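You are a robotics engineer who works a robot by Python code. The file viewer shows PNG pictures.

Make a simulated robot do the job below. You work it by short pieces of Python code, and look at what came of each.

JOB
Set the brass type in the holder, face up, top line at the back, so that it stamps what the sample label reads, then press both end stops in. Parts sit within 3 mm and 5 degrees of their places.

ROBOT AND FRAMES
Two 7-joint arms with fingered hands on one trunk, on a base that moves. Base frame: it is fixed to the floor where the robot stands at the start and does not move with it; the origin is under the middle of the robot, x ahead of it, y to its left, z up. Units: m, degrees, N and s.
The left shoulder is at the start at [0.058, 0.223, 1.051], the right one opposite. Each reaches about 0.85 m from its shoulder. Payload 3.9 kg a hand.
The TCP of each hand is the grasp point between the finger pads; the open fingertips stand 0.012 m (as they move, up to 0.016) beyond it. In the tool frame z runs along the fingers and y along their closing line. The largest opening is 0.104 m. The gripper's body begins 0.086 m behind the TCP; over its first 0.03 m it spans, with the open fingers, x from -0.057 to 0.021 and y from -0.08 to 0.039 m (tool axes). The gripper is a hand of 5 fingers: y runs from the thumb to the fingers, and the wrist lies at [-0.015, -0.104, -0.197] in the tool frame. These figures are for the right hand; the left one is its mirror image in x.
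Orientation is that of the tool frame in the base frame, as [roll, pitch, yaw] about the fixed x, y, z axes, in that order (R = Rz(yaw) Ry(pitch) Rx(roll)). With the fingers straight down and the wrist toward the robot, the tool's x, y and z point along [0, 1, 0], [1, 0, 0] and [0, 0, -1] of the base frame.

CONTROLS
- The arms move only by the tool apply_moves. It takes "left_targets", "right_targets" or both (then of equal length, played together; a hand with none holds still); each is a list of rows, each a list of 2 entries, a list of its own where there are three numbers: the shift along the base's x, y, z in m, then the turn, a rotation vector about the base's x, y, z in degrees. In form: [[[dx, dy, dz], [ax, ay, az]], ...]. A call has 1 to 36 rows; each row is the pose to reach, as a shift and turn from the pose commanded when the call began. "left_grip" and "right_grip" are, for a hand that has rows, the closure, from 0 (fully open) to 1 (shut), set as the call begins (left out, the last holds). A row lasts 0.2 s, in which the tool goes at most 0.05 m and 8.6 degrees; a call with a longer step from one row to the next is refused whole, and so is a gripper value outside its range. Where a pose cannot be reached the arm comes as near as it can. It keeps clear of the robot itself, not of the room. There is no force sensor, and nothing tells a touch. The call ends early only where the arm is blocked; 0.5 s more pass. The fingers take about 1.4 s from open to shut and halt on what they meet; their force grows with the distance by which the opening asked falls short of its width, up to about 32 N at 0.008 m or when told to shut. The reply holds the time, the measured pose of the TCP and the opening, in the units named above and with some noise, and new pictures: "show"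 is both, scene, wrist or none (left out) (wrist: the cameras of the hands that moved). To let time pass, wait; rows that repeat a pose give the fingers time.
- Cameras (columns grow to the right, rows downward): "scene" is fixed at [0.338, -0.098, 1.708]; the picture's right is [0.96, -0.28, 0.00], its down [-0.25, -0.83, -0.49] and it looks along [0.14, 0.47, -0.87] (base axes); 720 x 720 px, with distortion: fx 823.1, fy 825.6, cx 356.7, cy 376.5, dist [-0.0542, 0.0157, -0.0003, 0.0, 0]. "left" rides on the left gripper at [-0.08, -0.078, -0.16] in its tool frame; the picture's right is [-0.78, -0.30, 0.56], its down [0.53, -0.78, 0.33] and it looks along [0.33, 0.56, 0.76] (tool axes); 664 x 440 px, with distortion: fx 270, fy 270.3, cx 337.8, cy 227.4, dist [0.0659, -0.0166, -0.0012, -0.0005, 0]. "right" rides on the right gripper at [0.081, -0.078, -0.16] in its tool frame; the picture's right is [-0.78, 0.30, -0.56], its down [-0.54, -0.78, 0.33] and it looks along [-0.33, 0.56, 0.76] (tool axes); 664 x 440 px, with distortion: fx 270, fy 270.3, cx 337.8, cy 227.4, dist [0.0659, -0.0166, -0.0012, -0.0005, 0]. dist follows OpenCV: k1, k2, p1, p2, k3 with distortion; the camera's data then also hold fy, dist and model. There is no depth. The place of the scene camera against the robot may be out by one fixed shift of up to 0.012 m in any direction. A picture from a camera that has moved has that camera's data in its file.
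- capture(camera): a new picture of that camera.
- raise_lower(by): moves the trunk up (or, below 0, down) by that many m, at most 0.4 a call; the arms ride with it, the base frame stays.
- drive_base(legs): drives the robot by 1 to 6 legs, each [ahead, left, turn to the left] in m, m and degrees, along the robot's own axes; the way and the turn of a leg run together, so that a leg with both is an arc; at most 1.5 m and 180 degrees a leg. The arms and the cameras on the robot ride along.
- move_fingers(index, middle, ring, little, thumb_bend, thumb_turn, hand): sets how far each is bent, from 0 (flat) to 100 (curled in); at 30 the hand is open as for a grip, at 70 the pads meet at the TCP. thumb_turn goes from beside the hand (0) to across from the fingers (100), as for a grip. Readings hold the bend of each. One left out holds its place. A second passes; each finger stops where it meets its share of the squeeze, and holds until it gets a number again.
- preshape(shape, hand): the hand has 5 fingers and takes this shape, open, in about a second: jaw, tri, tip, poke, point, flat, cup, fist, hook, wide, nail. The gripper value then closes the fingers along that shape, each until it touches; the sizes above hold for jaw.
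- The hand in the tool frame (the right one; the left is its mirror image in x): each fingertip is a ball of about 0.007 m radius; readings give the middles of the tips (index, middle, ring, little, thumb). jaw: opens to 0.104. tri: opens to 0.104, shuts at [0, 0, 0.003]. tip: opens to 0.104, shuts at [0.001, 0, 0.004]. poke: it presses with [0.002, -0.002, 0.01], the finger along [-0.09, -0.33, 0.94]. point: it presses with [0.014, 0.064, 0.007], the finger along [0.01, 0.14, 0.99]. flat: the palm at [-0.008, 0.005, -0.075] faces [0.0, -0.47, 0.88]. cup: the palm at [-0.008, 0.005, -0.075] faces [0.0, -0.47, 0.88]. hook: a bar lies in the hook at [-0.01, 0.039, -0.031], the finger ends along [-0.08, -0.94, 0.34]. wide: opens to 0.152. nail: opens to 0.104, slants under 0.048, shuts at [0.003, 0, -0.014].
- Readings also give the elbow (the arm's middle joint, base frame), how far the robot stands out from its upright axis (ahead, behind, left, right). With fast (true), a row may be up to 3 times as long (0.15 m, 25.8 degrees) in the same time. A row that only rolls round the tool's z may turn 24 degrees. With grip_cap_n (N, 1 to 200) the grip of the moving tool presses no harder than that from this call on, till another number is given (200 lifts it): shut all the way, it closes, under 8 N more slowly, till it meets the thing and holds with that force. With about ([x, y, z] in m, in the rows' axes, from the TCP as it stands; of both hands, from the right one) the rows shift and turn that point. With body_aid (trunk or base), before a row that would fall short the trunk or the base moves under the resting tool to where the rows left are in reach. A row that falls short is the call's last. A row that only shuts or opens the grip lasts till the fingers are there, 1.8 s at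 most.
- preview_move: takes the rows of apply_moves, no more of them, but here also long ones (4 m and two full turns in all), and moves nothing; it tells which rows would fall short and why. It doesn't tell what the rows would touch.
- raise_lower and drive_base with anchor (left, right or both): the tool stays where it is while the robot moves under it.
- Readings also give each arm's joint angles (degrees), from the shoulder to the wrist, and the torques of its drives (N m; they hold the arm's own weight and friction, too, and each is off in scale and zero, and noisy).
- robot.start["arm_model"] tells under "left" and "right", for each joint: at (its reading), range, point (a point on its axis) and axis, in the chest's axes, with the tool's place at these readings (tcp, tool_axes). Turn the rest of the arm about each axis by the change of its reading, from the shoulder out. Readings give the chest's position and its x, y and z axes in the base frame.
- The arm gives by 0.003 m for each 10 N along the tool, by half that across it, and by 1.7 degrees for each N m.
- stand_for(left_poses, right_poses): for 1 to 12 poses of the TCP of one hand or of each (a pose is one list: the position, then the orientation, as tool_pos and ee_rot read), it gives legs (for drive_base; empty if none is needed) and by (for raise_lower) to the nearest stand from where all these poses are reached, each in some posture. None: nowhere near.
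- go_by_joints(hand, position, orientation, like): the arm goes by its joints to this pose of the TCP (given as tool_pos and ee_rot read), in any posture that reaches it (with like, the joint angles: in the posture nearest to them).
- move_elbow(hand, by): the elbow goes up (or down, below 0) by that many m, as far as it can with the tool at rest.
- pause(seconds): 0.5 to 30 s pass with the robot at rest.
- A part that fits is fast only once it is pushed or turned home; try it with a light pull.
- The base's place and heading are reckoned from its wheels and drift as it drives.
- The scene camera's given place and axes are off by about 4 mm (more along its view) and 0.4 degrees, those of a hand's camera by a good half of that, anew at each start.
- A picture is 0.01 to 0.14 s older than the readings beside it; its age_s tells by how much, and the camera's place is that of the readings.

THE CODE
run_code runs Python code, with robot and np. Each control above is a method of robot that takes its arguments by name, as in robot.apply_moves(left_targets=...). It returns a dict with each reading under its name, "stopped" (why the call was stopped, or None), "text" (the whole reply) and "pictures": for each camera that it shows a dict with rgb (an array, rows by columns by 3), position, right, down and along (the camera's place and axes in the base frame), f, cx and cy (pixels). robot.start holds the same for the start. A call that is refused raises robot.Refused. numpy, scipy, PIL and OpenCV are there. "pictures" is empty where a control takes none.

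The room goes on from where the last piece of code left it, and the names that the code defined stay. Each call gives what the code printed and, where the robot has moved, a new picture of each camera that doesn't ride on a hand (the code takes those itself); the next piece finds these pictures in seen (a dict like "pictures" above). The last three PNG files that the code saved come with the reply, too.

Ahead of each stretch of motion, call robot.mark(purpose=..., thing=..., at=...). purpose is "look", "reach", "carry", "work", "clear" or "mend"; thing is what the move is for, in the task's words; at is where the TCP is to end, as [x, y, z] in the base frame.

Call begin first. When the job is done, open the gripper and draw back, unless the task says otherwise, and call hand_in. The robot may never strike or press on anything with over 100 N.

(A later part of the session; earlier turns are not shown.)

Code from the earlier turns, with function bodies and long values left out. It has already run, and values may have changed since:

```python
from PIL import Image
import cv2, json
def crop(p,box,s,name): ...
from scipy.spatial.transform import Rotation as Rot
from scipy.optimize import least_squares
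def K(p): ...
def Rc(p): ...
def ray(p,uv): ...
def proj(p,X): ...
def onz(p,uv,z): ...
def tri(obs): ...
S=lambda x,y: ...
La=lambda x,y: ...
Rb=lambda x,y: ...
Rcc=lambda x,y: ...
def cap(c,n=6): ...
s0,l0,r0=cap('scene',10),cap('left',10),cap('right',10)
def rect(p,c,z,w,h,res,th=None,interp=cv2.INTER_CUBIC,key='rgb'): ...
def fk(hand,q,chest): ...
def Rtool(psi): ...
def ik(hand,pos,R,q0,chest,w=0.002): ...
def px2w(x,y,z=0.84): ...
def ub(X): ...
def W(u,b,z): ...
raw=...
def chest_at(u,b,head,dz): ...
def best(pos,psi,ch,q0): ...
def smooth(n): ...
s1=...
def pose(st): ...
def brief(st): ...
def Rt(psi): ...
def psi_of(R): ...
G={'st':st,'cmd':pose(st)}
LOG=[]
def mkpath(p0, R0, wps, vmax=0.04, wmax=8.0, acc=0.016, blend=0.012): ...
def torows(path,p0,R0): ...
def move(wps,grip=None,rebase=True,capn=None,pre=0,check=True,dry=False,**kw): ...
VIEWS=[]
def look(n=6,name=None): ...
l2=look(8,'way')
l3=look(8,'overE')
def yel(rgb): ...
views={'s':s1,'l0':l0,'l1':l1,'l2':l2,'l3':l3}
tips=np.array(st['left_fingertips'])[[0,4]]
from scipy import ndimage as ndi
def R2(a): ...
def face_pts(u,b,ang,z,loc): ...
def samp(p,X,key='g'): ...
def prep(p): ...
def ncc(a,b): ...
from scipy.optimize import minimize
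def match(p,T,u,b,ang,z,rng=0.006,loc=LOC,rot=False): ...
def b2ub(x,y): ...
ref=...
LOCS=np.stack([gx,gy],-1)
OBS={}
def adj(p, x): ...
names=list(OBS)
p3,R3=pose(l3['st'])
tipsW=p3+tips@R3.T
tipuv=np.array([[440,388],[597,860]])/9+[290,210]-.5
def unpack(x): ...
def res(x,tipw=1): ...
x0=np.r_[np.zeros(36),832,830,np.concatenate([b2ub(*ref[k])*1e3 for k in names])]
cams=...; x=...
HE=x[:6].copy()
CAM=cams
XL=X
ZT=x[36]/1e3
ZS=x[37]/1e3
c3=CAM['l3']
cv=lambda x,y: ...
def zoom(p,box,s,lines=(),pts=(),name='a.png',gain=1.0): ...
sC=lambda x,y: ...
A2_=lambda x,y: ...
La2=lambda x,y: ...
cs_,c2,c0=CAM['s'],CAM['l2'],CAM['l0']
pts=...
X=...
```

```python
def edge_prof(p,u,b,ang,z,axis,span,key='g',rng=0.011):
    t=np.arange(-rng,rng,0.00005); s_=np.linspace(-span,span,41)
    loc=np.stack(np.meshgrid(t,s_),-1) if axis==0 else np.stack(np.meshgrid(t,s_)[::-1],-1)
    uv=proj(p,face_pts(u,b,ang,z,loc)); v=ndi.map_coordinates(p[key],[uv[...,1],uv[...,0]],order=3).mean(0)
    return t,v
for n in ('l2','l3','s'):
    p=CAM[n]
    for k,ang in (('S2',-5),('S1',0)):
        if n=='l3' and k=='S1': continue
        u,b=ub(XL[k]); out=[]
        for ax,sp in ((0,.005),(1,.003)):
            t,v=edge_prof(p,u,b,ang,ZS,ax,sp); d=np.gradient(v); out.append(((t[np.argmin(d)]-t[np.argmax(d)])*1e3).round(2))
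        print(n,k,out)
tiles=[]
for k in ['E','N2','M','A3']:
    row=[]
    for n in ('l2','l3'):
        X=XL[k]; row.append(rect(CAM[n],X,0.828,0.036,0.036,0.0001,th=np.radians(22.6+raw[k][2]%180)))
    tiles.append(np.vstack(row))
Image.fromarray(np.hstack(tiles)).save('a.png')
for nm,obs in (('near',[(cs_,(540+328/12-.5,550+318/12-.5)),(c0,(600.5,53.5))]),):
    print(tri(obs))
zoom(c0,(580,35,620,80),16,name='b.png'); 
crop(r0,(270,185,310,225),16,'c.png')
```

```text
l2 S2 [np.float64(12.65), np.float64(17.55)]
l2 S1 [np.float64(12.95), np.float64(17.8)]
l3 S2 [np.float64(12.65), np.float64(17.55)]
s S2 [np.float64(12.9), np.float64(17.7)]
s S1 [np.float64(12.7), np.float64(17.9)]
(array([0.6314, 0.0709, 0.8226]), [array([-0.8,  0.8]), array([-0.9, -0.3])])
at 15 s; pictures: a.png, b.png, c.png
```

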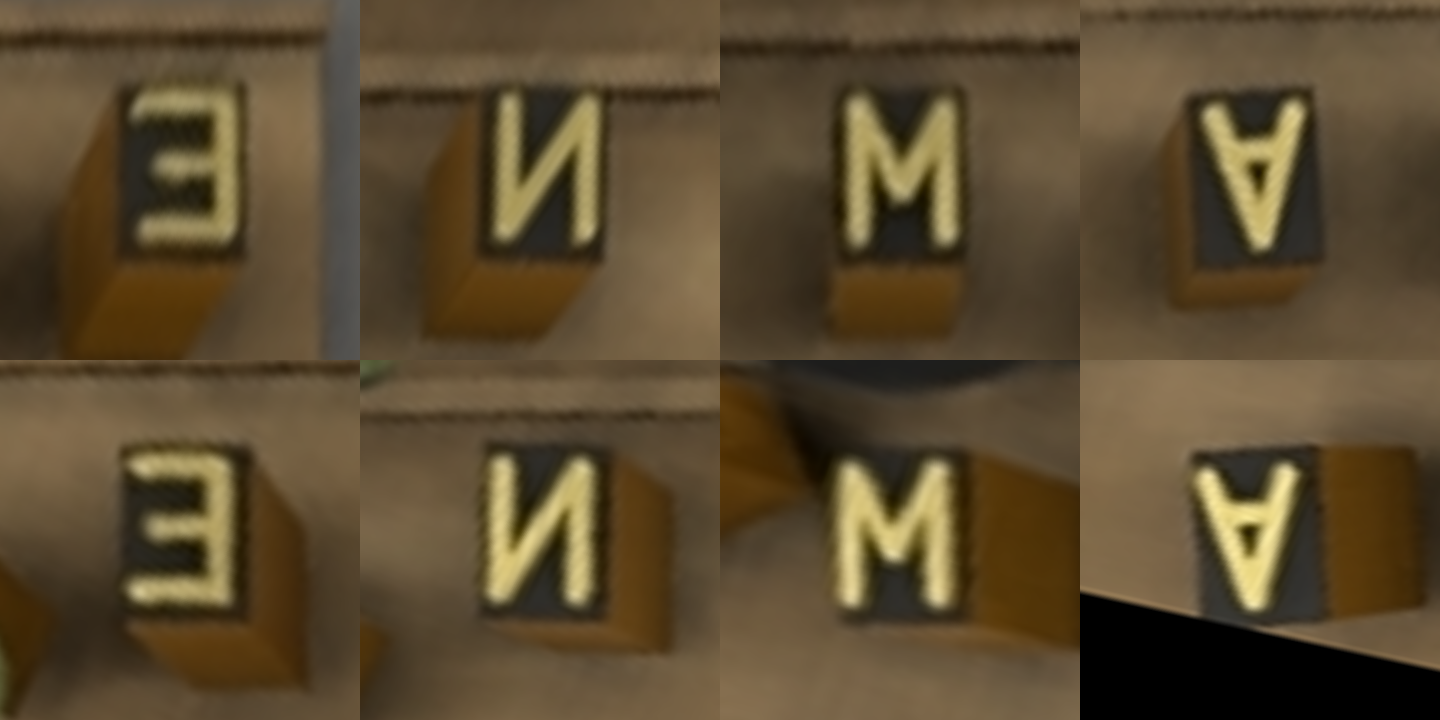

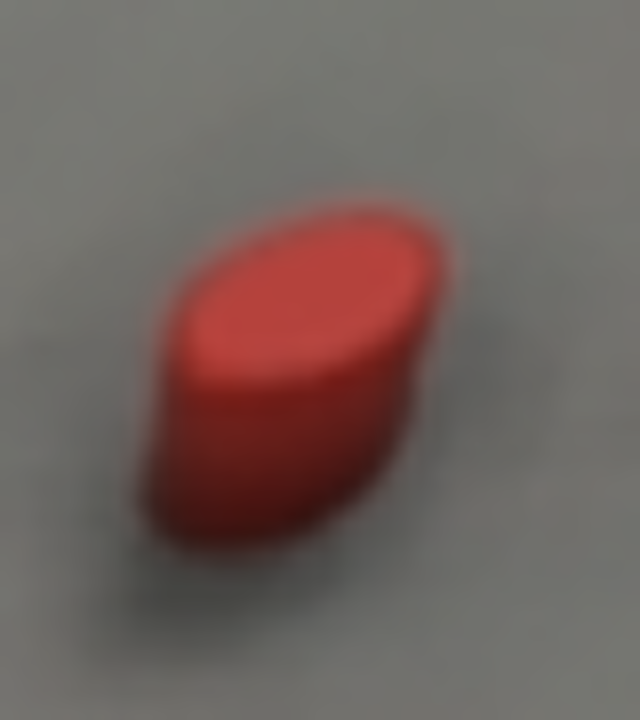

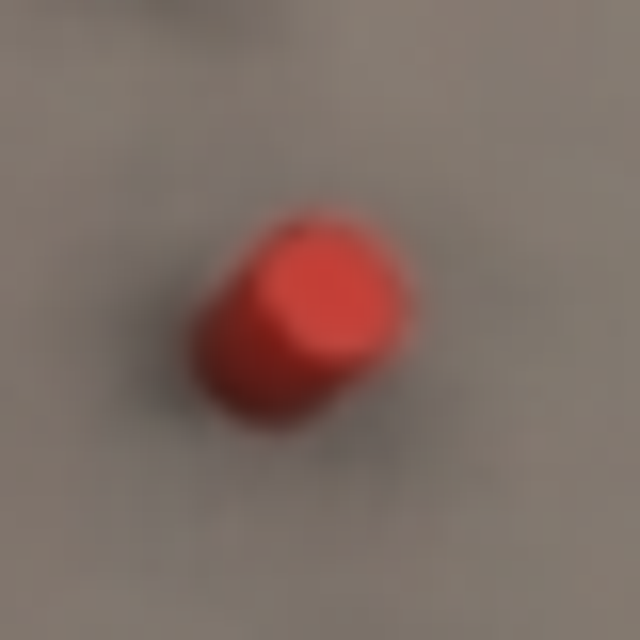

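```python
WT,DT=0.0126,0.0176
ZF=0.8281
for n,p in CAM.items():
    a=p['rgbf']; p['Rch']=a[...,0]; 
def rectscore(k,u,b,ang,zf,ns):
    sc=0
    t=np.linspace(-1,1,25)
    for n in ns:
        p=CAM[n]
        for nrm,half,al in (((1,0),WT/2,DT/2*.85),((-1,0),WT/2,DT/2*.85),((0,1),DT/2,WT/2*.8),((0,-1),DT/2,WT/2*.8)):
            nrm=np.array(nrm,float); tg=np.array([-nrm[1],nrm[0]])
            base=nrm*half+t[:,None]*al*tg
            d=samp(p,face_pts(u,b,ang,zf,base+nrm*.0004),'Rch')-samp(p,face_pts(u,b,ang,zf,base-nrm*.0004),'Rch')
            sc+=(-d if k[0]=='S' else np.clip(d,-10,60)).mean()
    return sc
PC={}
XL['T']=onz(CAM['s'],proj(s1,px2w(299,580)),ZT); XL['F']=onz(CAM['s'],proj(s1,px2w(180,410)),ZT)
for k in XL:
    ns=[n for n in ('s','l1','l2','l3') if (k in OBS and n in OBS[k])] or ['s','l1']
    u,b=ub(XL[k]); zf=ZS if k[0]=='S' else ZF
    bs=None
    for a0 in (-6,0,6):
        x0=np.array([0,0,a0/5]); 
        o=minimize(lambda x:-rectscore(k,u+x[0]/1e3,b+x[1]/1e3,raw[k][2]+x[2]*5,zf,ns),x0,method='Nelder-Mead',options=dict(xatol=.01,fatol=1e-2,initial_simplex=np.vstack([x0,x0+np.eye(3)*.5])))
        if bs is None or o.fun<bs.fun: bs=o
    PC[k]=np.array([u+bs.x[0]/1e3,b+bs.x[1]/1e3,raw[k][2]+bs.x[2]*5]); print(k,PC[k].round(4),bs.x[:2].round(2),round(bs.fun/len(ns)),ns)
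tiles=[]
for k in PC:
    p=CAM['l1'] if k in('T','F') else CAM['l2']
    t=rect(p,W(PC[k][0],PC[k][1],0),ZS if k[0]=='S' else ZF,0.0216,0.026,0.0001,th=np.radians(22.6+PC[k][2])).copy()
    cv2.rectangle(t,(108-63,130-88),(108+63,130+88),(0,255,255),1); tiles.append(t)
tiles+= [np.zeros_like(t)]*(28-len(tiles))
Image.fromarray(np.vstack([np.hstack(tiles[i*7:i*7+7]) for i in range(4)])).save('a.png')
```

```text
L [ -0.1726   0.7546 -81.5677] [-1.38  0.23] -46 ['s', 'l1', 'l2']
A1 [  -0.1159    0.7521 -109.5077] [-0.02  0.79] -63 ['s', 'l1', 'l2', 'l3']
N1 [-0.0725  0.754   8.3865] [3.25 0.46] -55 ['s', 'l1', 'l2', 'l3']
C [-0.0422  0.7645 -0.0663] [-0.09  0.61] -49 ['s', 'l1', 'l2']
D1 [ -0.0125   0.7595 -28.3576] [-0.82  0.35] -41 ['s', 'l1', 'l2']
R [   0.0357    0.7599 -116.7255] [0.31 0.78] -46 ['s', 'l1', 'l2']
E [ 0.0674  0.7626 -0.2537] [0.47 0.82] -43 ['s', 'l1', 'l2', 'l3']
G [-0.1497  0.716  -1.9867] [-0.1   0.48] -39 ['s', 'l1', 'l2', 'l3']
P [ -0.1269   0.7203 -86.0027] [-0.53 -0.06] -34 ['s', 'l1', 'l2', 'l3']
I [-0.0908  0.7126 22.2569] [-0.17 -0.08] -64 ['s', 'l1', 'l2', 'l3']
B [ -0.0406   0.727  -63.3384] [-0.23  0.54] -39 ['s', 'l1', 'l2', 'l3']
M [-0.0031  0.7168 -1.7264] [3.18 0.36] -63 ['s', 'l1', 'l2', 'l3']
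D2 [  0.0272   0.7108 148.1979] [0.44 0.36] -57 ['s', 'l1', 'l2', 'l3']
N2 [ 0.0617  0.7223 -1.833 ] [0.37 0.76] -56 ['s', 'l1', 'l2', 'l3']
O [-0.1855  0.6678  0.6804] [-0.35  0.21] -36 ['s', 'l1', 'l2']
A2 [ -0.122    0.6791 -56.25  ] [0.07 0.45] -41 ['s', 'l1', 'l2']
H [ -0.0871   0.6769 -29.9014] [-0.11  0.22] -32 ['s', 'l1', 'l2']
S1 [-0.0341  0.6807  0.0835] [-0.06  0.24] -164 ['s', 'l1', 'l2']
A3 [  0.0219   0.6687 183.8933] [-0.29  0.2 ] -87 ['s', 'l1', 'l2', 'l3']
S2 [ 0.0556  0.6705 -6.7274] [-0.15  0.13] -252 ['s', 'l2', 'l3']
T [-0.1541  0.6729 10.3433] [0.45 0.72] -32 ['s', 'l1']
F [-0.1853  0.716  -0.2106] [-0.26  0.88] -47 ['s', 'l1']
at 15 s; pictures: a.png
```

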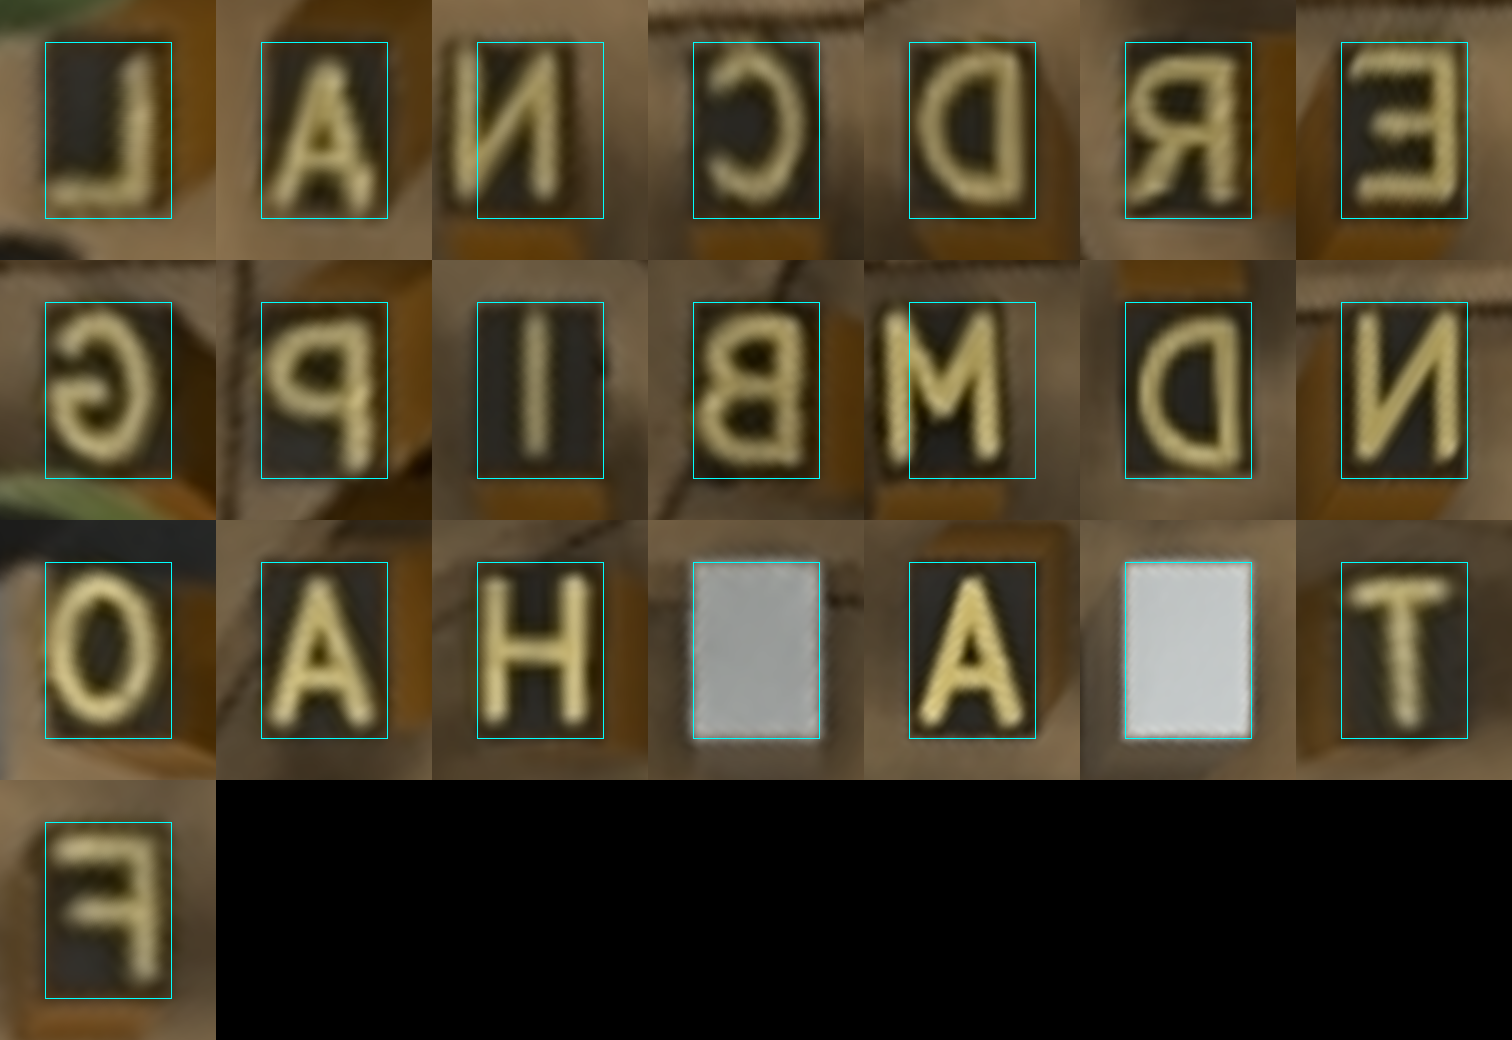

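```python
a_,h_=4.15,6.6
def arc(cx,cy,rx,ry,t0,t1,n=10): t=np.radians(np.linspace(t0,t1,n)); return list(zip(cx+rx*np.cos(t),cy+ry*np.sin(t)))
Pb=[(-a_,-h_),(-a_,h_)]+arc(0.2,3.1,a_-0.2,3.5,90,-90,8)+[(-a_,-0.4)]
GL={'A':[[(-a_,-h_),(0,h_),(a_,-h_)],[(-2.7,-2.2),(2.7,-2.2)]],'N':[[(-a_,-h_),(-a_,h_),(a_,-h_),(a_,h_)]],'M':[[(-a_,-h_),(-a_,h_),(0,-1.8),(a_,h_),(a_,-h_)]],
'D':[[(-a_,-h_),(-a_,h_)]+arc(-1.2,0,a_+1.2,h_,90,-90)+[(-a_,-h_)]],'E':[[(a_,h_),(-a_,h_),(-a_,-h_),(a_,-h_)],[(-a_,0),(2,0)]],
'H':[[(-a_,-h_),(-a_,h_)],[(a_,-h_),(a_,h_)],[(-a_,0),(a_,0)]],'I':[[(0,-h_),(0,h_)]],'T':[[(0,-h_),(0,h_)],[(-a_,h_),(a_,h_)]],'O':[arc(0,0,a_,h_,0,360,19)],
'P':[Pb],'R':[Pb,[(-0.5,-0.4),(a_,-h_)]],'G':[arc(0,0,a_,h_,45,335,16)+[(a_,-0.5),(0.8,-0.5)]],'L':[[(-a_,h_),(-a_,-h_),(a_,-h_)]],'F':[[(a_,h_),(-a_,h_),(-a_,-h_)],[(-a_,0),(2,0)]],
'C':[arc(0,0,a_,h_,45,315,16)],'B':[Pb,arc(0.2,-3.3,a_-0.2,3.3,90,-90,8)+[(-a_,-h_)]]}
def gdist(ch,loc):
    q=loc*1000*[-1,1]; d=np.full(q.shape[:-1],99.)
    for L in GL[ch]:
        L=np.array(L,float)
        for A,B in zip(L[:-1],L[1:]):
            t=np.clip((q-A)@(B-A)/((B-A)@(B-A)+1e-9),0,1); d=np.minimum(d,np.linalg.norm(q-A-t[...,None]*(B-A),axis=-1))
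    return d
gx,gy=np.meshgrid(np.arange(-5.75,5.76,.25)/1000,np.arange(8.25,-8.26,-.25)/1000); LOCG=np.stack([gx,gy],-1)
TG={ch:ndi.gaussian_filter((gdist(ch,LOCG)<1.15).astype(float),1.8) for ch in GL}
gx,gy=np.meshgrid(np.arange(-8.0,8.01,.25)/1000,np.arange(10.5,-10.51,-.25)/1000)
TG['S']=ndi.gaussian_filter(((abs(gx)<WT/2)&(abs(gy)<DT/2)).astype(float),1.8)
def gloc(k): return LOCS if k[0]=='S' else LOCG
def gfit(k,ps,x0,z):
    f=lambda x:-np.mean([ncc(samp(p,face_pts(x0[0]+x[0]/1e3,x0[1]+x[1]/1e3,x0[2]+x[2]*5,z,gloc(k))),TG[k[0]]) for p in ps])
    o=minimize(f,np.zeros(3),method='Nelder-Mead',options=dict(xatol=.005,fatol=1e-5,initial_simplex=np.vstack([np.zeros(3),np.eye(3)*.5])))
    return np.array(x0)+o.x*[1e-3,1e-3,5],-o.fun
for k in XL:
    ns=[n for n in ('s','l1','l2','l3') if (k in OBS and n in OBS[k])] or ['s','l1']
    z=ZS if k[0]=='S' else ZT
    x_,c=gfit(k,[CAM[n] for n in ns],[*ub(XL[k]),PC[k][2]],z)
    print(k,x_.round(4),round(c,3),((x_-PC[k])*[1e3,1e3,1]).round(1),[round(gfit(k,[CAM[n]],x_,z)[0][2],1) for n in ns]); PC[k]=x_
tiles=[]
for k in PC:
    p=CAM['l1'] if k in('T','F') else CAM['l2']
    t=rect(p,W(PC[k][0],PC[k][1],0),ZS if k[0]=='S' else ZF,0.0216,0.026,0.0001,th=np.radians(22.6+PC[k][2])).copy()
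    cv2.rectangle(t,(108-63,130-88),(108+63,130+88),(0,255,255),1); tiles.append(t)
tiles+= [np.zeros_like(t)]*(28-len(tiles))
Image.fromarray(np.vstack([np.hstack(tiles[i*7:i*7+7]) for i in range(3)])).save('a.png')
def tipview(p,tp,HEx):
    q=adj(p,HEx); P_,R_=pose(tp); T=P_+np.array(tp['left_fingertips'])[[0,4]]@R_.T; out=[]
    for X,r in zip(T,(0.0066,0.0076)):
        d=X-q['position']; d/=np.linalg.norm(d); e1=np.cross(d,[0,0,1]); e1/=np.linalg.norm(e1); e2=np.cross(d,e1)
        t=np.linspace(0,2*np.pi,30); c=proj(q,X).astype(int)
        out.append(zoom(q,(c[0]-20,c[1]-20,c[0]+20,c[1]+20),9,lines=[(X+r*(np.cos(t)[:,None]*e1+np.sin(t)[:,None]*e2),(255,0,255))],name=None,gain=1.4))
    return np.hstack(out)
Image.fromarray(np.vstack([np.hstack([tipview(l0,robot.start,HE),tipview(l2,l2['st'],HE)]),np.hstack([tipview(l3,l3['st'],HE)]*2)])).save('b.png')
```

```text
L [ -0.1722   0.7553 -82.018 ] 0.929 [ 0.4  0.7 -0.5] [np.float64(-81.6), np.float64(-81.2), np.float64(-83.0)]
A1 [  -0.1161    0.7518 -111.1766] 0.937 [-0.2 -0.4 -1.7] [np.float64(-111.4), np.float64(-110.3), np.float64(-111.8), np.float64(-111.1)]
N1 [-0.0758  0.7535  6.8832] 0.897 [-3.3 -0.4 -1.5] [np.float64(7.3), np.float64(5.4), np.float64(6.7), np.float64(8.2)]
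C [-0.0427  0.7645 -0.2215] 0.928 [-0.5 -0.  -0.2] [np.float64(-0.2), np.float64(-1.4), np.float64(0.7)]
D1 [ -0.0127   0.7594 -27.1951] 0.903 [-0.1 -0.1  1.2] [np.float64(-27.3), np.float64(-27.5), np.float64(-27.0)]
R [   0.0357    0.7602 -116.967 ] 0.913 [ 0.   0.3 -0.2] [np.float64(-117.0), np.float64(-116.6), np.float64(-117.1)]
E [0.0669 0.7626 0.2505] 0.927 [-0.4  0.   0.5] [np.float64(-0.2), np.float64(0.7), np.float64(1.1), np.float64(-0.3)]
G [-0.1501  0.716   0.9726] 0.91 [-0.4 -0.1  3. ] [np.float64(-0.3), np.float64(-0.1), np.float64(1.7), np.float64(3.1)]
P [ -0.1276   0.7206 -87.0353] 0.937 [-0.7  0.3 -1. ] [np.float64(-87.2), np.float64(-86.9), np.float64(-86.9), np.float64(-87.1)]
I [-0.0911  0.7123 22.5251] 0.956 [-0.3 -0.2  0.3] [np.float64(22.3), np.float64(22.9), np.float64(22.2), np.float64(23.0)]
B [ -0.0406   0.7272 -66.543 ] 0.814 [-0.   0.2 -3.2] [np.float64(-66.7), np.float64(-66.2), np.float64(-65.7), np.float64(-67.4)]
M [-0.0061  0.7166 -0.0372] 0.96 [-3.  -0.1  1.7] [np.float64(0.7), np.float64(-1.2), np.float64(-0.0), np.float64(0.2)]
D2 [  0.0273   0.7108 149.3635] 0.914 [ 0.1 -0.1  1.2] [np.float64(148.9), np.float64(149.4), np.float64(149.5), np.float64(149.6)]
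N2 [ 0.0617  0.7223 -2.7456] 0.928 [ 0.  -0.  -0.9] [np.float64(-2.6), np.float64(-3.2), np.float64(-2.6), np.float64(-2.7)]
O [-0.1855  0.6678  1.437 ] 0.943 [-0.  -0.   0.8] [np.float64(2.1), np.float64(0.3), np.float64(1.5)]
A2 [ -0.1221   0.6789 -54.9192] 0.971 [-0.2 -0.2  1.3] [np.float64(-54.9), np.float64(-54.8), np.float64(-55.1)]
H [ -0.0874   0.6769 -30.0675] 0.916 [-0.3 -0.  -0.2] [np.float64(-29.4), np.float64(-30.9), np.float64(-29.9)]
S1 [-0.0341  0.6807 -0.0045] 0.982 [-0.  -0.  -0.1] [np.float64(-0.1), np.float64(-0.0), np.float64(0.1)]
A3 [  0.0218   0.6688 183.3925] 0.969 [-0.1  0.1 -0.5] [np.float64(184.0), np.float64(182.4), np.float64(183.4), np.float64(183.8)]
S2 [ 0.0556  0.6705 -6.7965] 0.991 [ 0.   0.  -0.1] [np.float64(-6.5), np.float64(-7.0), np.float64(-6.8)]
T [-0.1543  0.6721 13.9635] 0.963 [-0.1 -0.8  3.6] [np.float64(14.0), np.float64(14.0)]
F [-0.1861  0.7155  0.6152] 0.936 [-0.7 -0.5  0.8] [np.float64(0.5), np.float64(0.8)]
at 15 s; pictures: a.png, b.png
```

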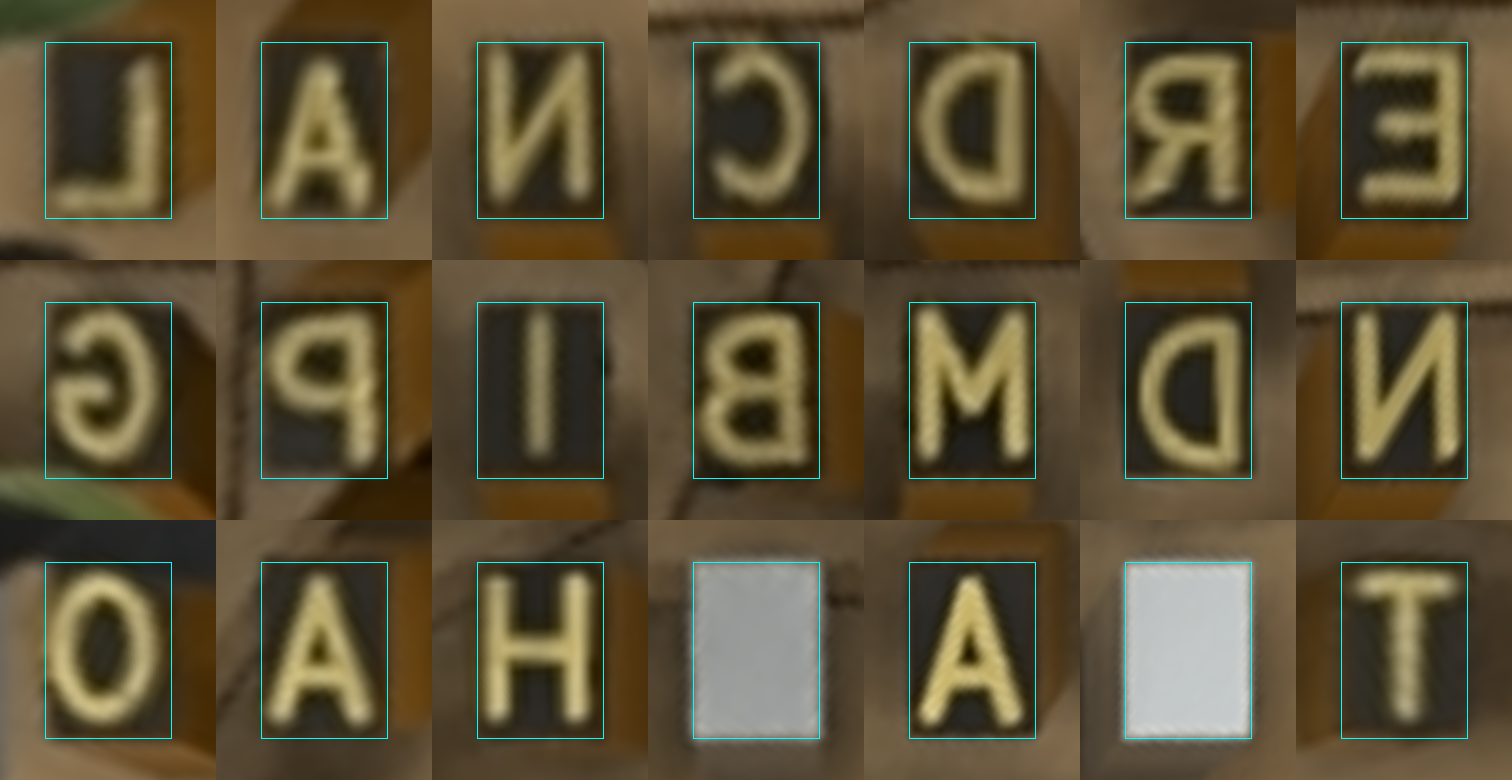

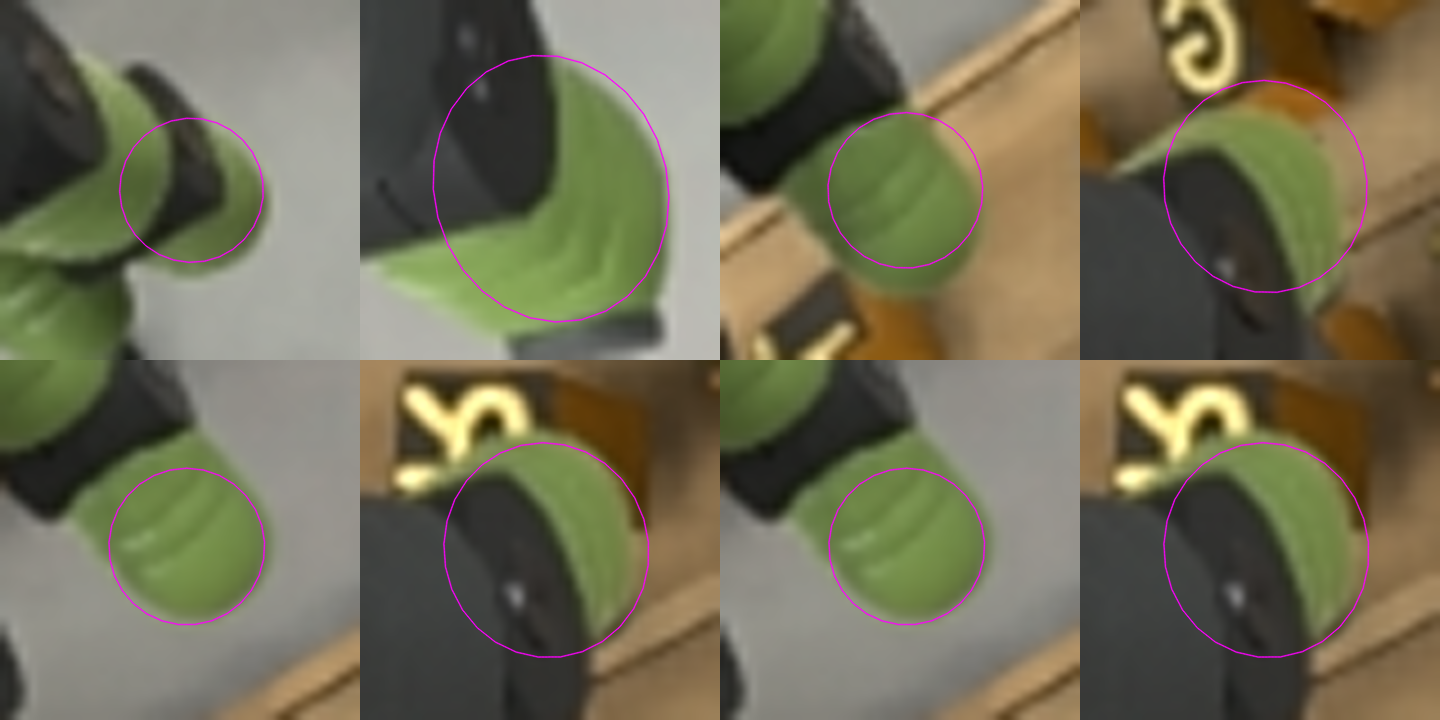

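```python
CT=[]  # camera-in-tool samples from replies
def cam_in_tool(st):
    p,R=pose(st); c=st['pictures']['left']; return R.T@(c['position']-p),R.T@Rc(c).T
CIT=[np.array([-0.0795,-0.078,-0.1595]),(Rc(l3)@pose(l3['st'])[1]).T]
def toolpose(c):
    R=Rc(c).T@CIT[1].T; return np.array(c['position'])-R@CIT[0],R
def now():
    return toolpose(robot.capture(camera='left')['pictures']['left'])
def move(wps,grip=None,rebase=True,capn=None,pre=0,post=0,check=True,dry=False,quiet=False,**kw):
    p0,R0=now() if rebase else G['cmd']
    path=[(p0,R0)]*pre+(mkpath(p0,R0,wps,**kw) if wps else []); path+=[path[-1]]*post; rows=torows(path,p0,R0)
    assert len(rows)<=36,len(rows)
    if check or dry:
        pv=robot.preview_move(left_targets=rows)['text']
        if dry: print(len(rows),pv); return
        if not pv.startswith('every row is in reach'): raise RuntimeError(pv)
    a={}
    if grip is not None: a['left_grip']=grip
    if capn is not None: a['grip_cap_n']=capn
    st=robot.apply_moves(left_targets=rows,show='wrist',**a)
    G['st']=st; G['cmd']=path[-1]; CT.append(cam_in_tool(st))
    if len(CT)<40:
        CIT[0]=np.median([c[0] for c in CT],0); CIT[1]=Rot.from_matrix([c[1] for c in CT]).mean().as_matrix()
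    pn,Rn=now(); LOG.append(dict(st={k:v for k,v in st.items() if k!='pictures'},p0=p0,R0=R0,tgt=path[-1],now=(pn,Rn),rebase=rebase))
    e=(pn-path[-1][0])*1000; e0=(pose(st)[0]-path[-1][0])*1000
    print(f"t{st['time_s']} {len(rows)} rows; err(u,b,z) {np.r_[ub(e),e[2]].round(1)} (reading {np.r_[ub(e0),e0[2]].round(1)}) deg {Rot.from_matrix(Rn@path[-1][1].T).as_rotvec(degrees=True).round(2)} at {(np.r_[ub(pn),pn[2]]*1e3).round(1)} psi {psi_of(Rn):.1f} w {st['left_width']} q {np.round(st['left_joint angles']).astype(int)}")
    if st['stopped']: raise RuntimeError(st['text'])
    return st
def look(n=5,name=None):
    p=prep(cap('left',n)); p['st']={k:v for k,v in G['st'].items() if k!='pictures'}; p['name']=name; VIEWS.append(p); return p
ZG=0.8272
u,b,a=PC['E']
st=move([(W(u,b,0.845),Rt(a)),(W(u,b,ZG+0.001),Rt(a),0.008)])
print(CT[-1])
v=look(name='E open'); zoom(v,(290,210,410,330),8)
```

```text
t16.4 5 rows; err(u,b,z) [ 2.3  0.7 -1.9] (reading [ 2.3  0.7 -1.9]) deg [-0.18 -0.08 -0.05] at [ 69.3 763.3 826.3] psi 0.2 w 0.0275 q [ 42  11 -48  70   4 -76  64]
(array([-0.0796, -0.0793, -0.1595]), array([[-0.7768,  0.5352,  0.3318],
       [-0.2963, -0.7756,  0.5574],
       [ 0.5556,  0.3347,  0.7611]]))
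at 16 s; pictures: scene, a.png
```

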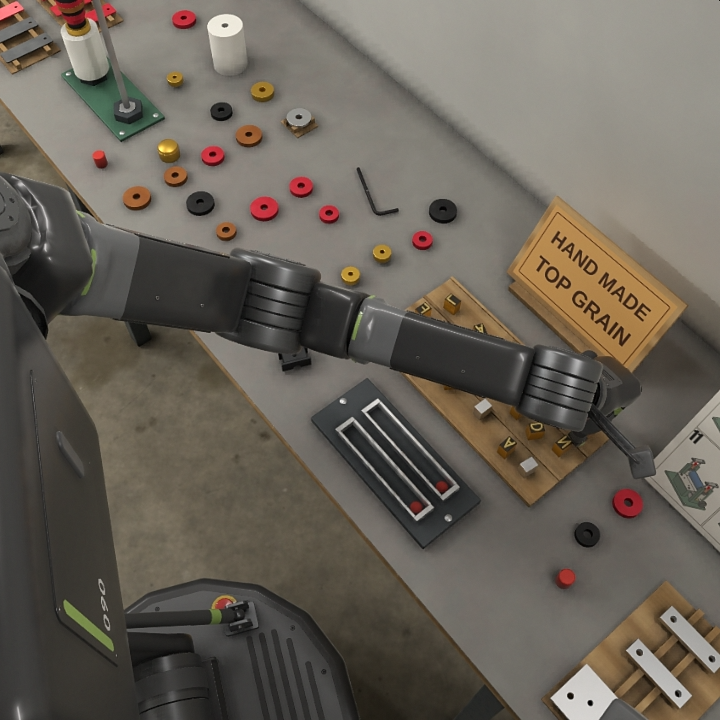

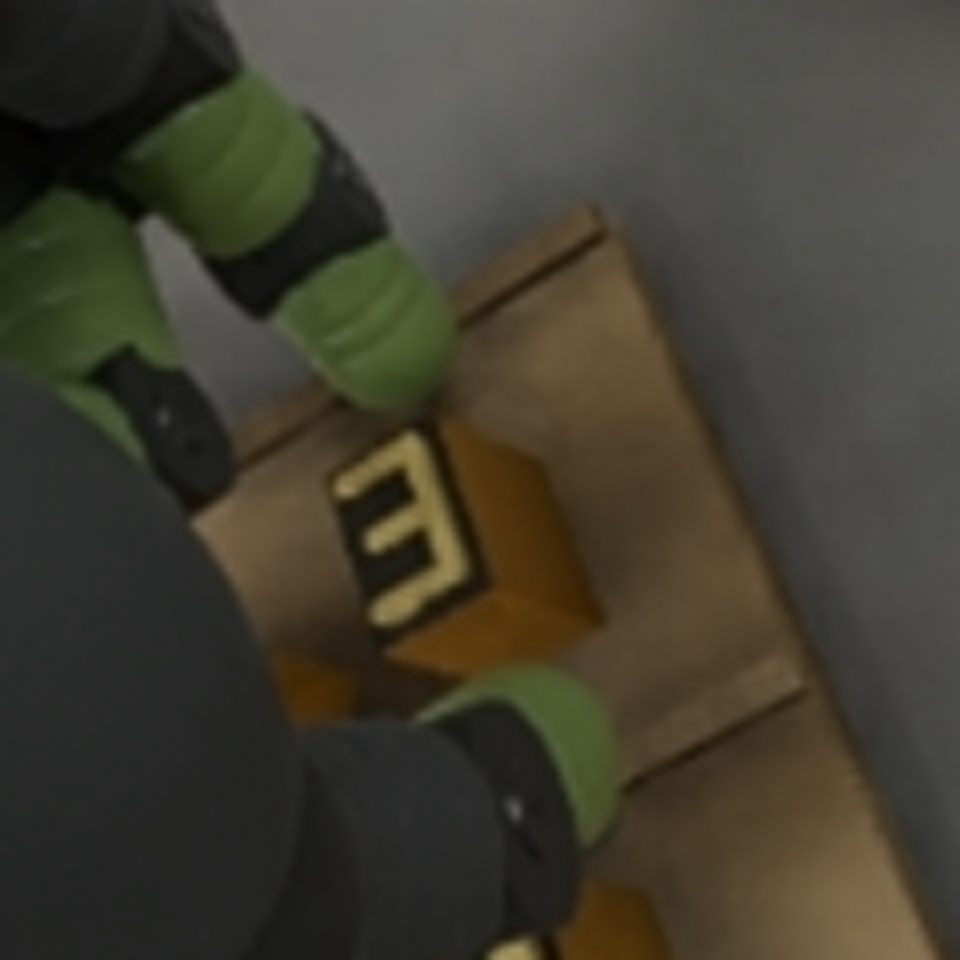

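```python
CIT[0]=np.array([-0.0791,-0.0786,-0.1596])
CT[:]=[CT[-1]]+[(pose(s_)[1].T@(c_['position']-pose(s_)[0]),pose(s_)[1].T@Rc(c_).T) for s_,c_ in ((robot.start,l0),(l2['st'],l2),(l3['st'],l3))]
CIT[1]=Rot.from_matrix([c[1] for c in CT]).mean().as_matrix()
def tray_rel(v,k,verbose=True):
    c=adj(v,HE); z=ZS if k[0]=='S' else ZT
    m=match(c,TG[k[0]],*PC[k],z,rng=0.003,loc=gloc(k)); x_,sc=gfit(k,[c],m[:3],z)
    p,R=toolpose(v); d=R.T@(W(x_[0],x_[1],z)-p)
    if verbose: print(k,'seen',x_.round(4),'score',round(sc,2),'vs map',((x_-PC[k])*[1e3,1e3,1]).round(2),'in tool',(d*1e3).round(2),'dpsi',round((x_[2]-psi_of(R)+90)%180-90,1))
    return x_,d,sc
for k in ['E','N2','S2','A3']: tray_rel(v,k)
Image.fromarray(v['rgb']).resize((1328,880),Image.BICUBIC).save('a.png')
```

```text
E seen [ 0.0677  0.7618 -0.1017] score 0.93 vs map [ 0.8  -0.82 -0.35] in tool [ 2.38 -0.96 -2.94] dpsi -0.3
N2 seen [ 0.0623  0.7214 -3.2979] score 0.79 vs map [ 0.6  -0.94 -0.55] in tool [  7.87 -41.39  -3.01] dpsi -3.5
S2 seen [  0.0555   0.6704 -17.5483] score 0.81 vs map [ -0.13  -0.08 -10.75] in tool [ 14.91 -92.29  -0.03] dpsi -17.7
A3 seen [  0.0177   0.6739 173.3473] score 0.46 vs map [ -4.14   5.09 -10.05] in tool [ 52.65 -88.77  -3.29] dpsi -6.8
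at 16 s; pictures: a.png
```

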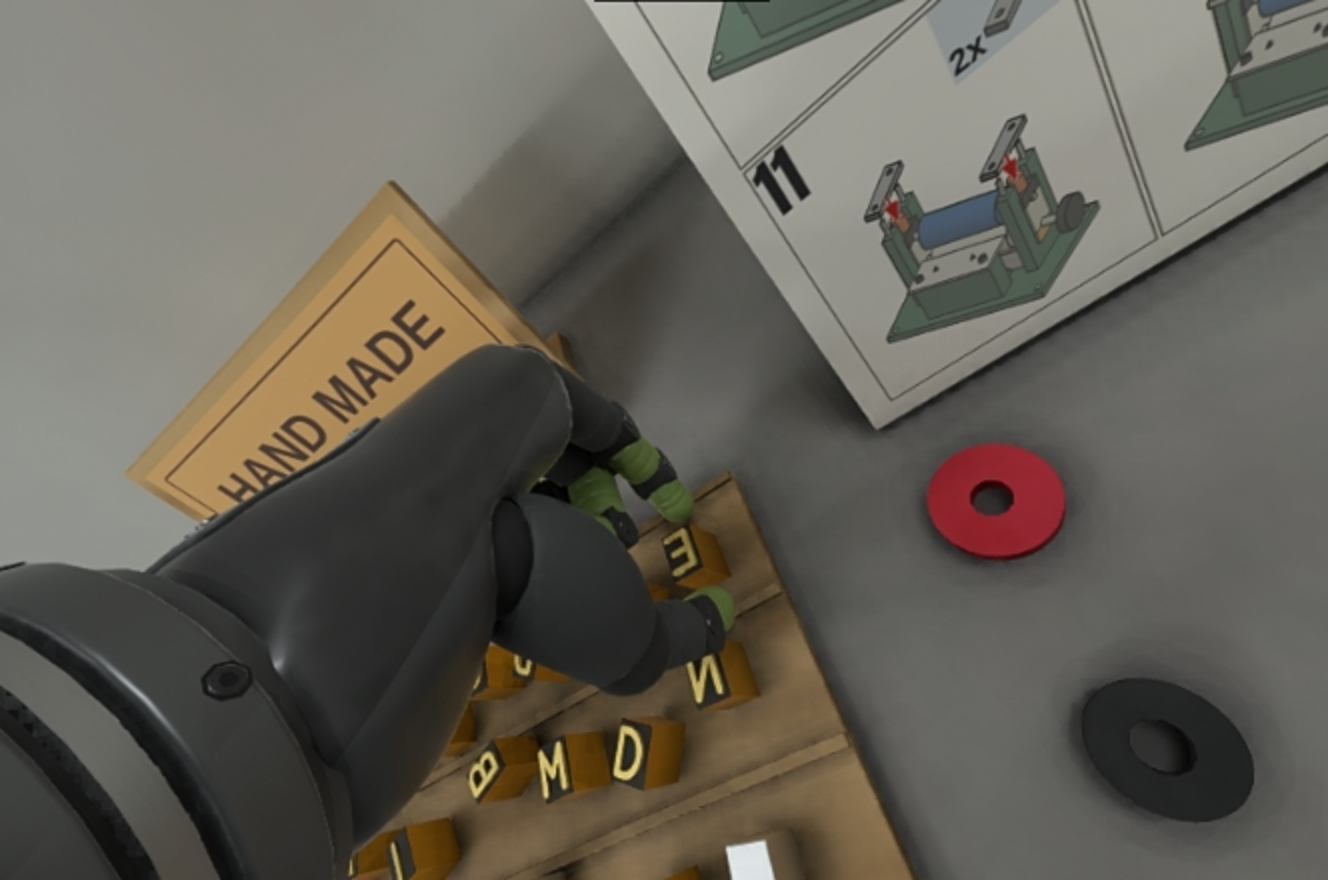

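```python
p,R=now(); x_,d,_=tray_rel(v,'E')
st=move([(W(x_[0],x_[1]+0.0002,0.8270),R)])
v=look(name='E open2'); tray_rel(v,'E')
st=move([],grip=1.0,capn=7,pre=1,rebase=False,check=False)
print(st['left_fingertips'],st['left_bend'])
v=look(name='E held'); tray_rel(v,'E'); zoom(v,(300,230,400,330),9)
```

```text
E seen [ 0.0677  0.7618 -0.1017] score 0.93 vs map [ 0.8  -0.82 -0.35] in tool [ 2.38 -0.96 -2.94] dpsi -0.3
t16.9 1 rows; err(u,b,z) [ 0.4  0.8 -0.7] (reading [ 0.5 -0.3 -0.4]) deg [0.03 0.03 0.04] at [ 68.2 762.8 826.3] psi 0.2 w 0.0275 q [ 42  11 -47  71   4 -77  64]
E seen [ 0.0676  0.7627 -0.7679] score 0.92 vs map [ 0.72  0.04 -1.02] in tool [ 0.51 -0.15 -2.82] dpsi -1.0
t18.1 1 rows; err(u,b,z) [ 0.4  0.3 -1. ] (reading [-0.4  0.  -0.8]) deg [0.05 0.04 0.06] at [ 68.1 762.3 826. ] psi 0.2 w 0.0146 q [ 42  11 -47  71   4 -77  64]
[[-0.0013, 0.012, 0.0035], [0.0095, -0.0039, -0.0498], [0.0252, -0.0064, -0.0574], [0.0358, -0.008, -0.064], [-0.0004, -0.0169, 0.0031]] [66.0, 95.0, 97.0, 98.0, 64.0, 100.0]
E seen [ 0.0681  0.7594 -0.959 ] score 0.94 vs map [ 1.22 -3.22 -1.21] in tool [-0.01 -2.86 -3.1 ] dpsi -1.2
at 18 s; pictures: scene, a.png
```

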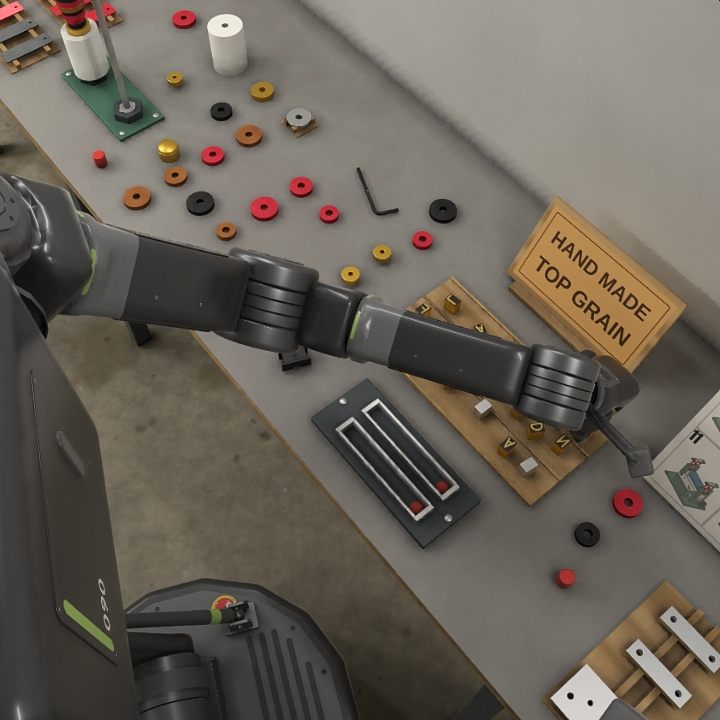

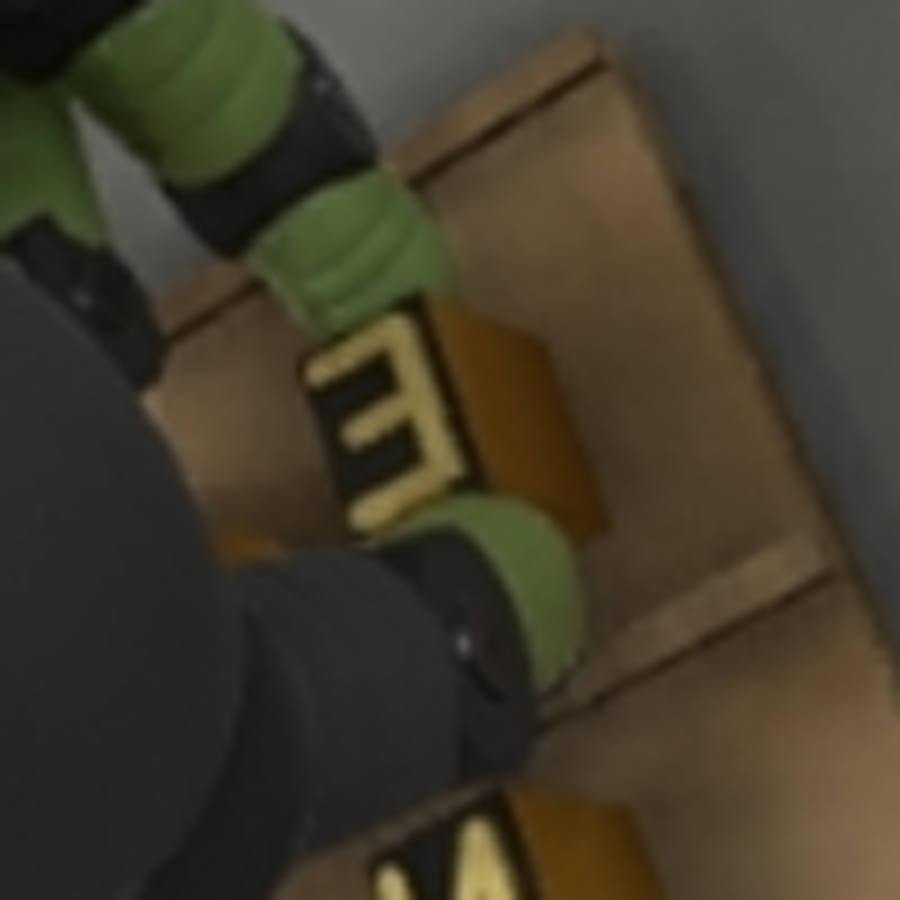

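```python
FH=np.diag([-1.,1,-1])  # hand frame (right, ahead, up) -> tool
HT=0.020
def handcam(v):
    q=dict(v); q['position']=FH@CIT[0]; q['right'],q['down'],q['along']=(FH@CIT[1]).T; return adj(q,HE)
def pc2h(x,P): return np.asarray(P)@Rot.from_rotvec(x[3:6],degrees=True).as_matrix().T+np.array(x[:3])/1e3
def boxlines(f,h=HT,col=(0,255,255)):
    c=np.array([[-1,-1],[1,-1],[1,1],[-1,1],[-1,-1]])*[WT/2,DT/2]
    L=[(f(np.c_[c,np.zeros(5)]),col),(f(np.c_[c,np.full(5,-h)][1:3]),col)]
    for i in (1,2): L.append((f(np.array([[*c[i],0],[*c[i],-h]])),col))
    return L
def edge_meas(c,img,A,B,out,n=9,rng=2.5,sign=-1):
    t=np.linspace(0,1,n)[:,None]; uv=proj(c,A+(B-A)*t); tg=uv[-1]-uv[0]; nr=np.array([-tg[1],tg[0]]); nr/=np.linalg.norm(nr)
    if nr@(proj(c,(A+B)/2+np.array(out)*.001)-proj(c,(A+B)/2))<0: nr=-nr
    s_=np.arange(-rng,rng+.01,.1); Q=uv[:,None]+s_[None,:,None]*nr
    pr=ndi.map_coordinates(img,[Q[...,1],Q[...,0]],order=1); pr=ndi.uniform_filter1d(pr,3,axis=0,mode='nearest')
    g=sign*ndi.gaussian_filter1d(pr,4,axis=1,order=1,mode='nearest')*10
    i=g.argmax(1); w=np.clip(g-0.6*g.max(1,keepdims=True),0,None)*(abs(np.arange(len(s_))[None]-i[:,None])<12)
    off=(w*s_).sum(1)/(w.sum(1)+1e-9)
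    return uv+off[:,None]*nr,nr,g.max(1)
def inhand(v,k,z0,flip=False,show=None,x0=None,sz=0.4,verbose=True):
    c=handcam(v); ch=k[0]; h=0.018 if ch=='S' else HT
    ft=np.array(v['st']['left_fingertips'])[[0,4]]; yc=ft[:,1].mean()*1e3
    loc=gloc(k); T=TG[ch][::-1,::-1] if flip else TG[ch]
    m=(loc[...,1]>-0.0068)&~((loc[...,1]<-0.0055)&(loc[...,0]>0.002)); P3=np.c_[loc[m],np.full(m.sum(),0 if ch=='S' else 0.001)]; Tm=T[m]; Tm=(Tm-Tm.mean())/Tm.std()
    def gres(x):
        a=samp(c,pc2h(x,P3)); a=(a-a.mean())/a.std(); return (a-Tm)/np.sqrt(len(a))
    if x0 is None:
        cand=[np.array([dx,yc+dy,z0,0,0,rz]) for dx in np.arange(-4,4.1,.8) for dy in np.arange(-3,3.1,.75) for rz in (-6,0,6)]
        x=min(cand,key=lambda x:(gres(x)**2).sum())
    else: x=np.array(x0,float)
    a=v['rgbf']; O=a[...,0]-a[...,2]; O=O/(a[...,0]+a[...,2]+25)*100; RB=a[...,0]-a[...,2]
    w,d=WT/2,DT/2
    E_=[] if ch=='S' else [((w,-d*.75,-h),(w,d*.8,-h),(0,0,-1),O),((w,d,-h*.3),(w,d,-h*.9),(0,1,0),O),((w,-d*.6,0),(w,d*.8,0),(0,0,1),O)]
    EM=[]
    for it in range(4):
        def f(x):
            r=list(gres(x)*30)+[(x[2]-z0)/sz,x[3]/8,x[4]/8,x[5]/15]
            for (A,B,_,_),(uv,nr,g) in zip(E_,EM):
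                t=np.linspace(0,1,len(uv))[:,None]; r+=list((proj(c,pc2h(x,np.array(A)+(np.array(B)-A)*t))-uv)@nr/0.5*(g>4))
            return np.array(r)
        o=least_squares(f,x,diff_step=None,x_scale=[1,1,1,5,5,5],jac=lambda x:np.array([(f(x+e)-f(x-e))/(2*e.sum()) for e in np.diag([.05,.05,.05,.3,.3,.3])]).T,max_nfev=15); x=o.x
        Rr=Rot.from_rotvec(x[3:6],degrees=True).as_matrix()
        EM=[edge_meas(c,im,pc2h(x,A),pc2h(x,B),Rr@np.array(out,float),rng=3.5 if it==0 else 2) for A,B,out,im in E_]
    sc=1-(gres(x)**2).sum()/2
    if verbose: print(k,'in hand',x.round(2),'bottom',(pc2h(x,[0,0,-h])*1e3).round(2),'ncc',round(sc,2),'yc',round(yc,1),'edges',[int(np.median(e[2])) for e in EM])
    if show is not False: G['im']=zoom(c,(310,240,390,320),9,lines=boxlines(lambda P:pc2h(x,P),h),name=show,gain=1.4)
    return x,sc
ims=[]
for vv in VIEWS[-3:]:
    inhand(vv,'E',1.9); ims.append(G['im'])
Image.fromarray(np.hstack(ims[1:])).save('a.png')
```

```text
E in hand [-2.3  -0.94  1.11 -3.36 -1.96  0.12] bottom [ -1.62  -2.11 -18.84] ncc 0.96 yc -0.2 edges [12, 12, 11]
E in hand [-0.76  0.23  1.08 -3.29 -1.86 -0.32] bottom [ -0.11  -0.92 -18.88] ncc 0.96 yc -0.2 edges [12, 13, 11]
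E in hand [-0.48 -2.43  1.2  -2.42 -1.77 -1.01] bottom [  0.13  -3.28 -18.78] ncc 0.96 yc -2.4 edges [12, 11, 14]
at 18 s; pictures: a.png
```

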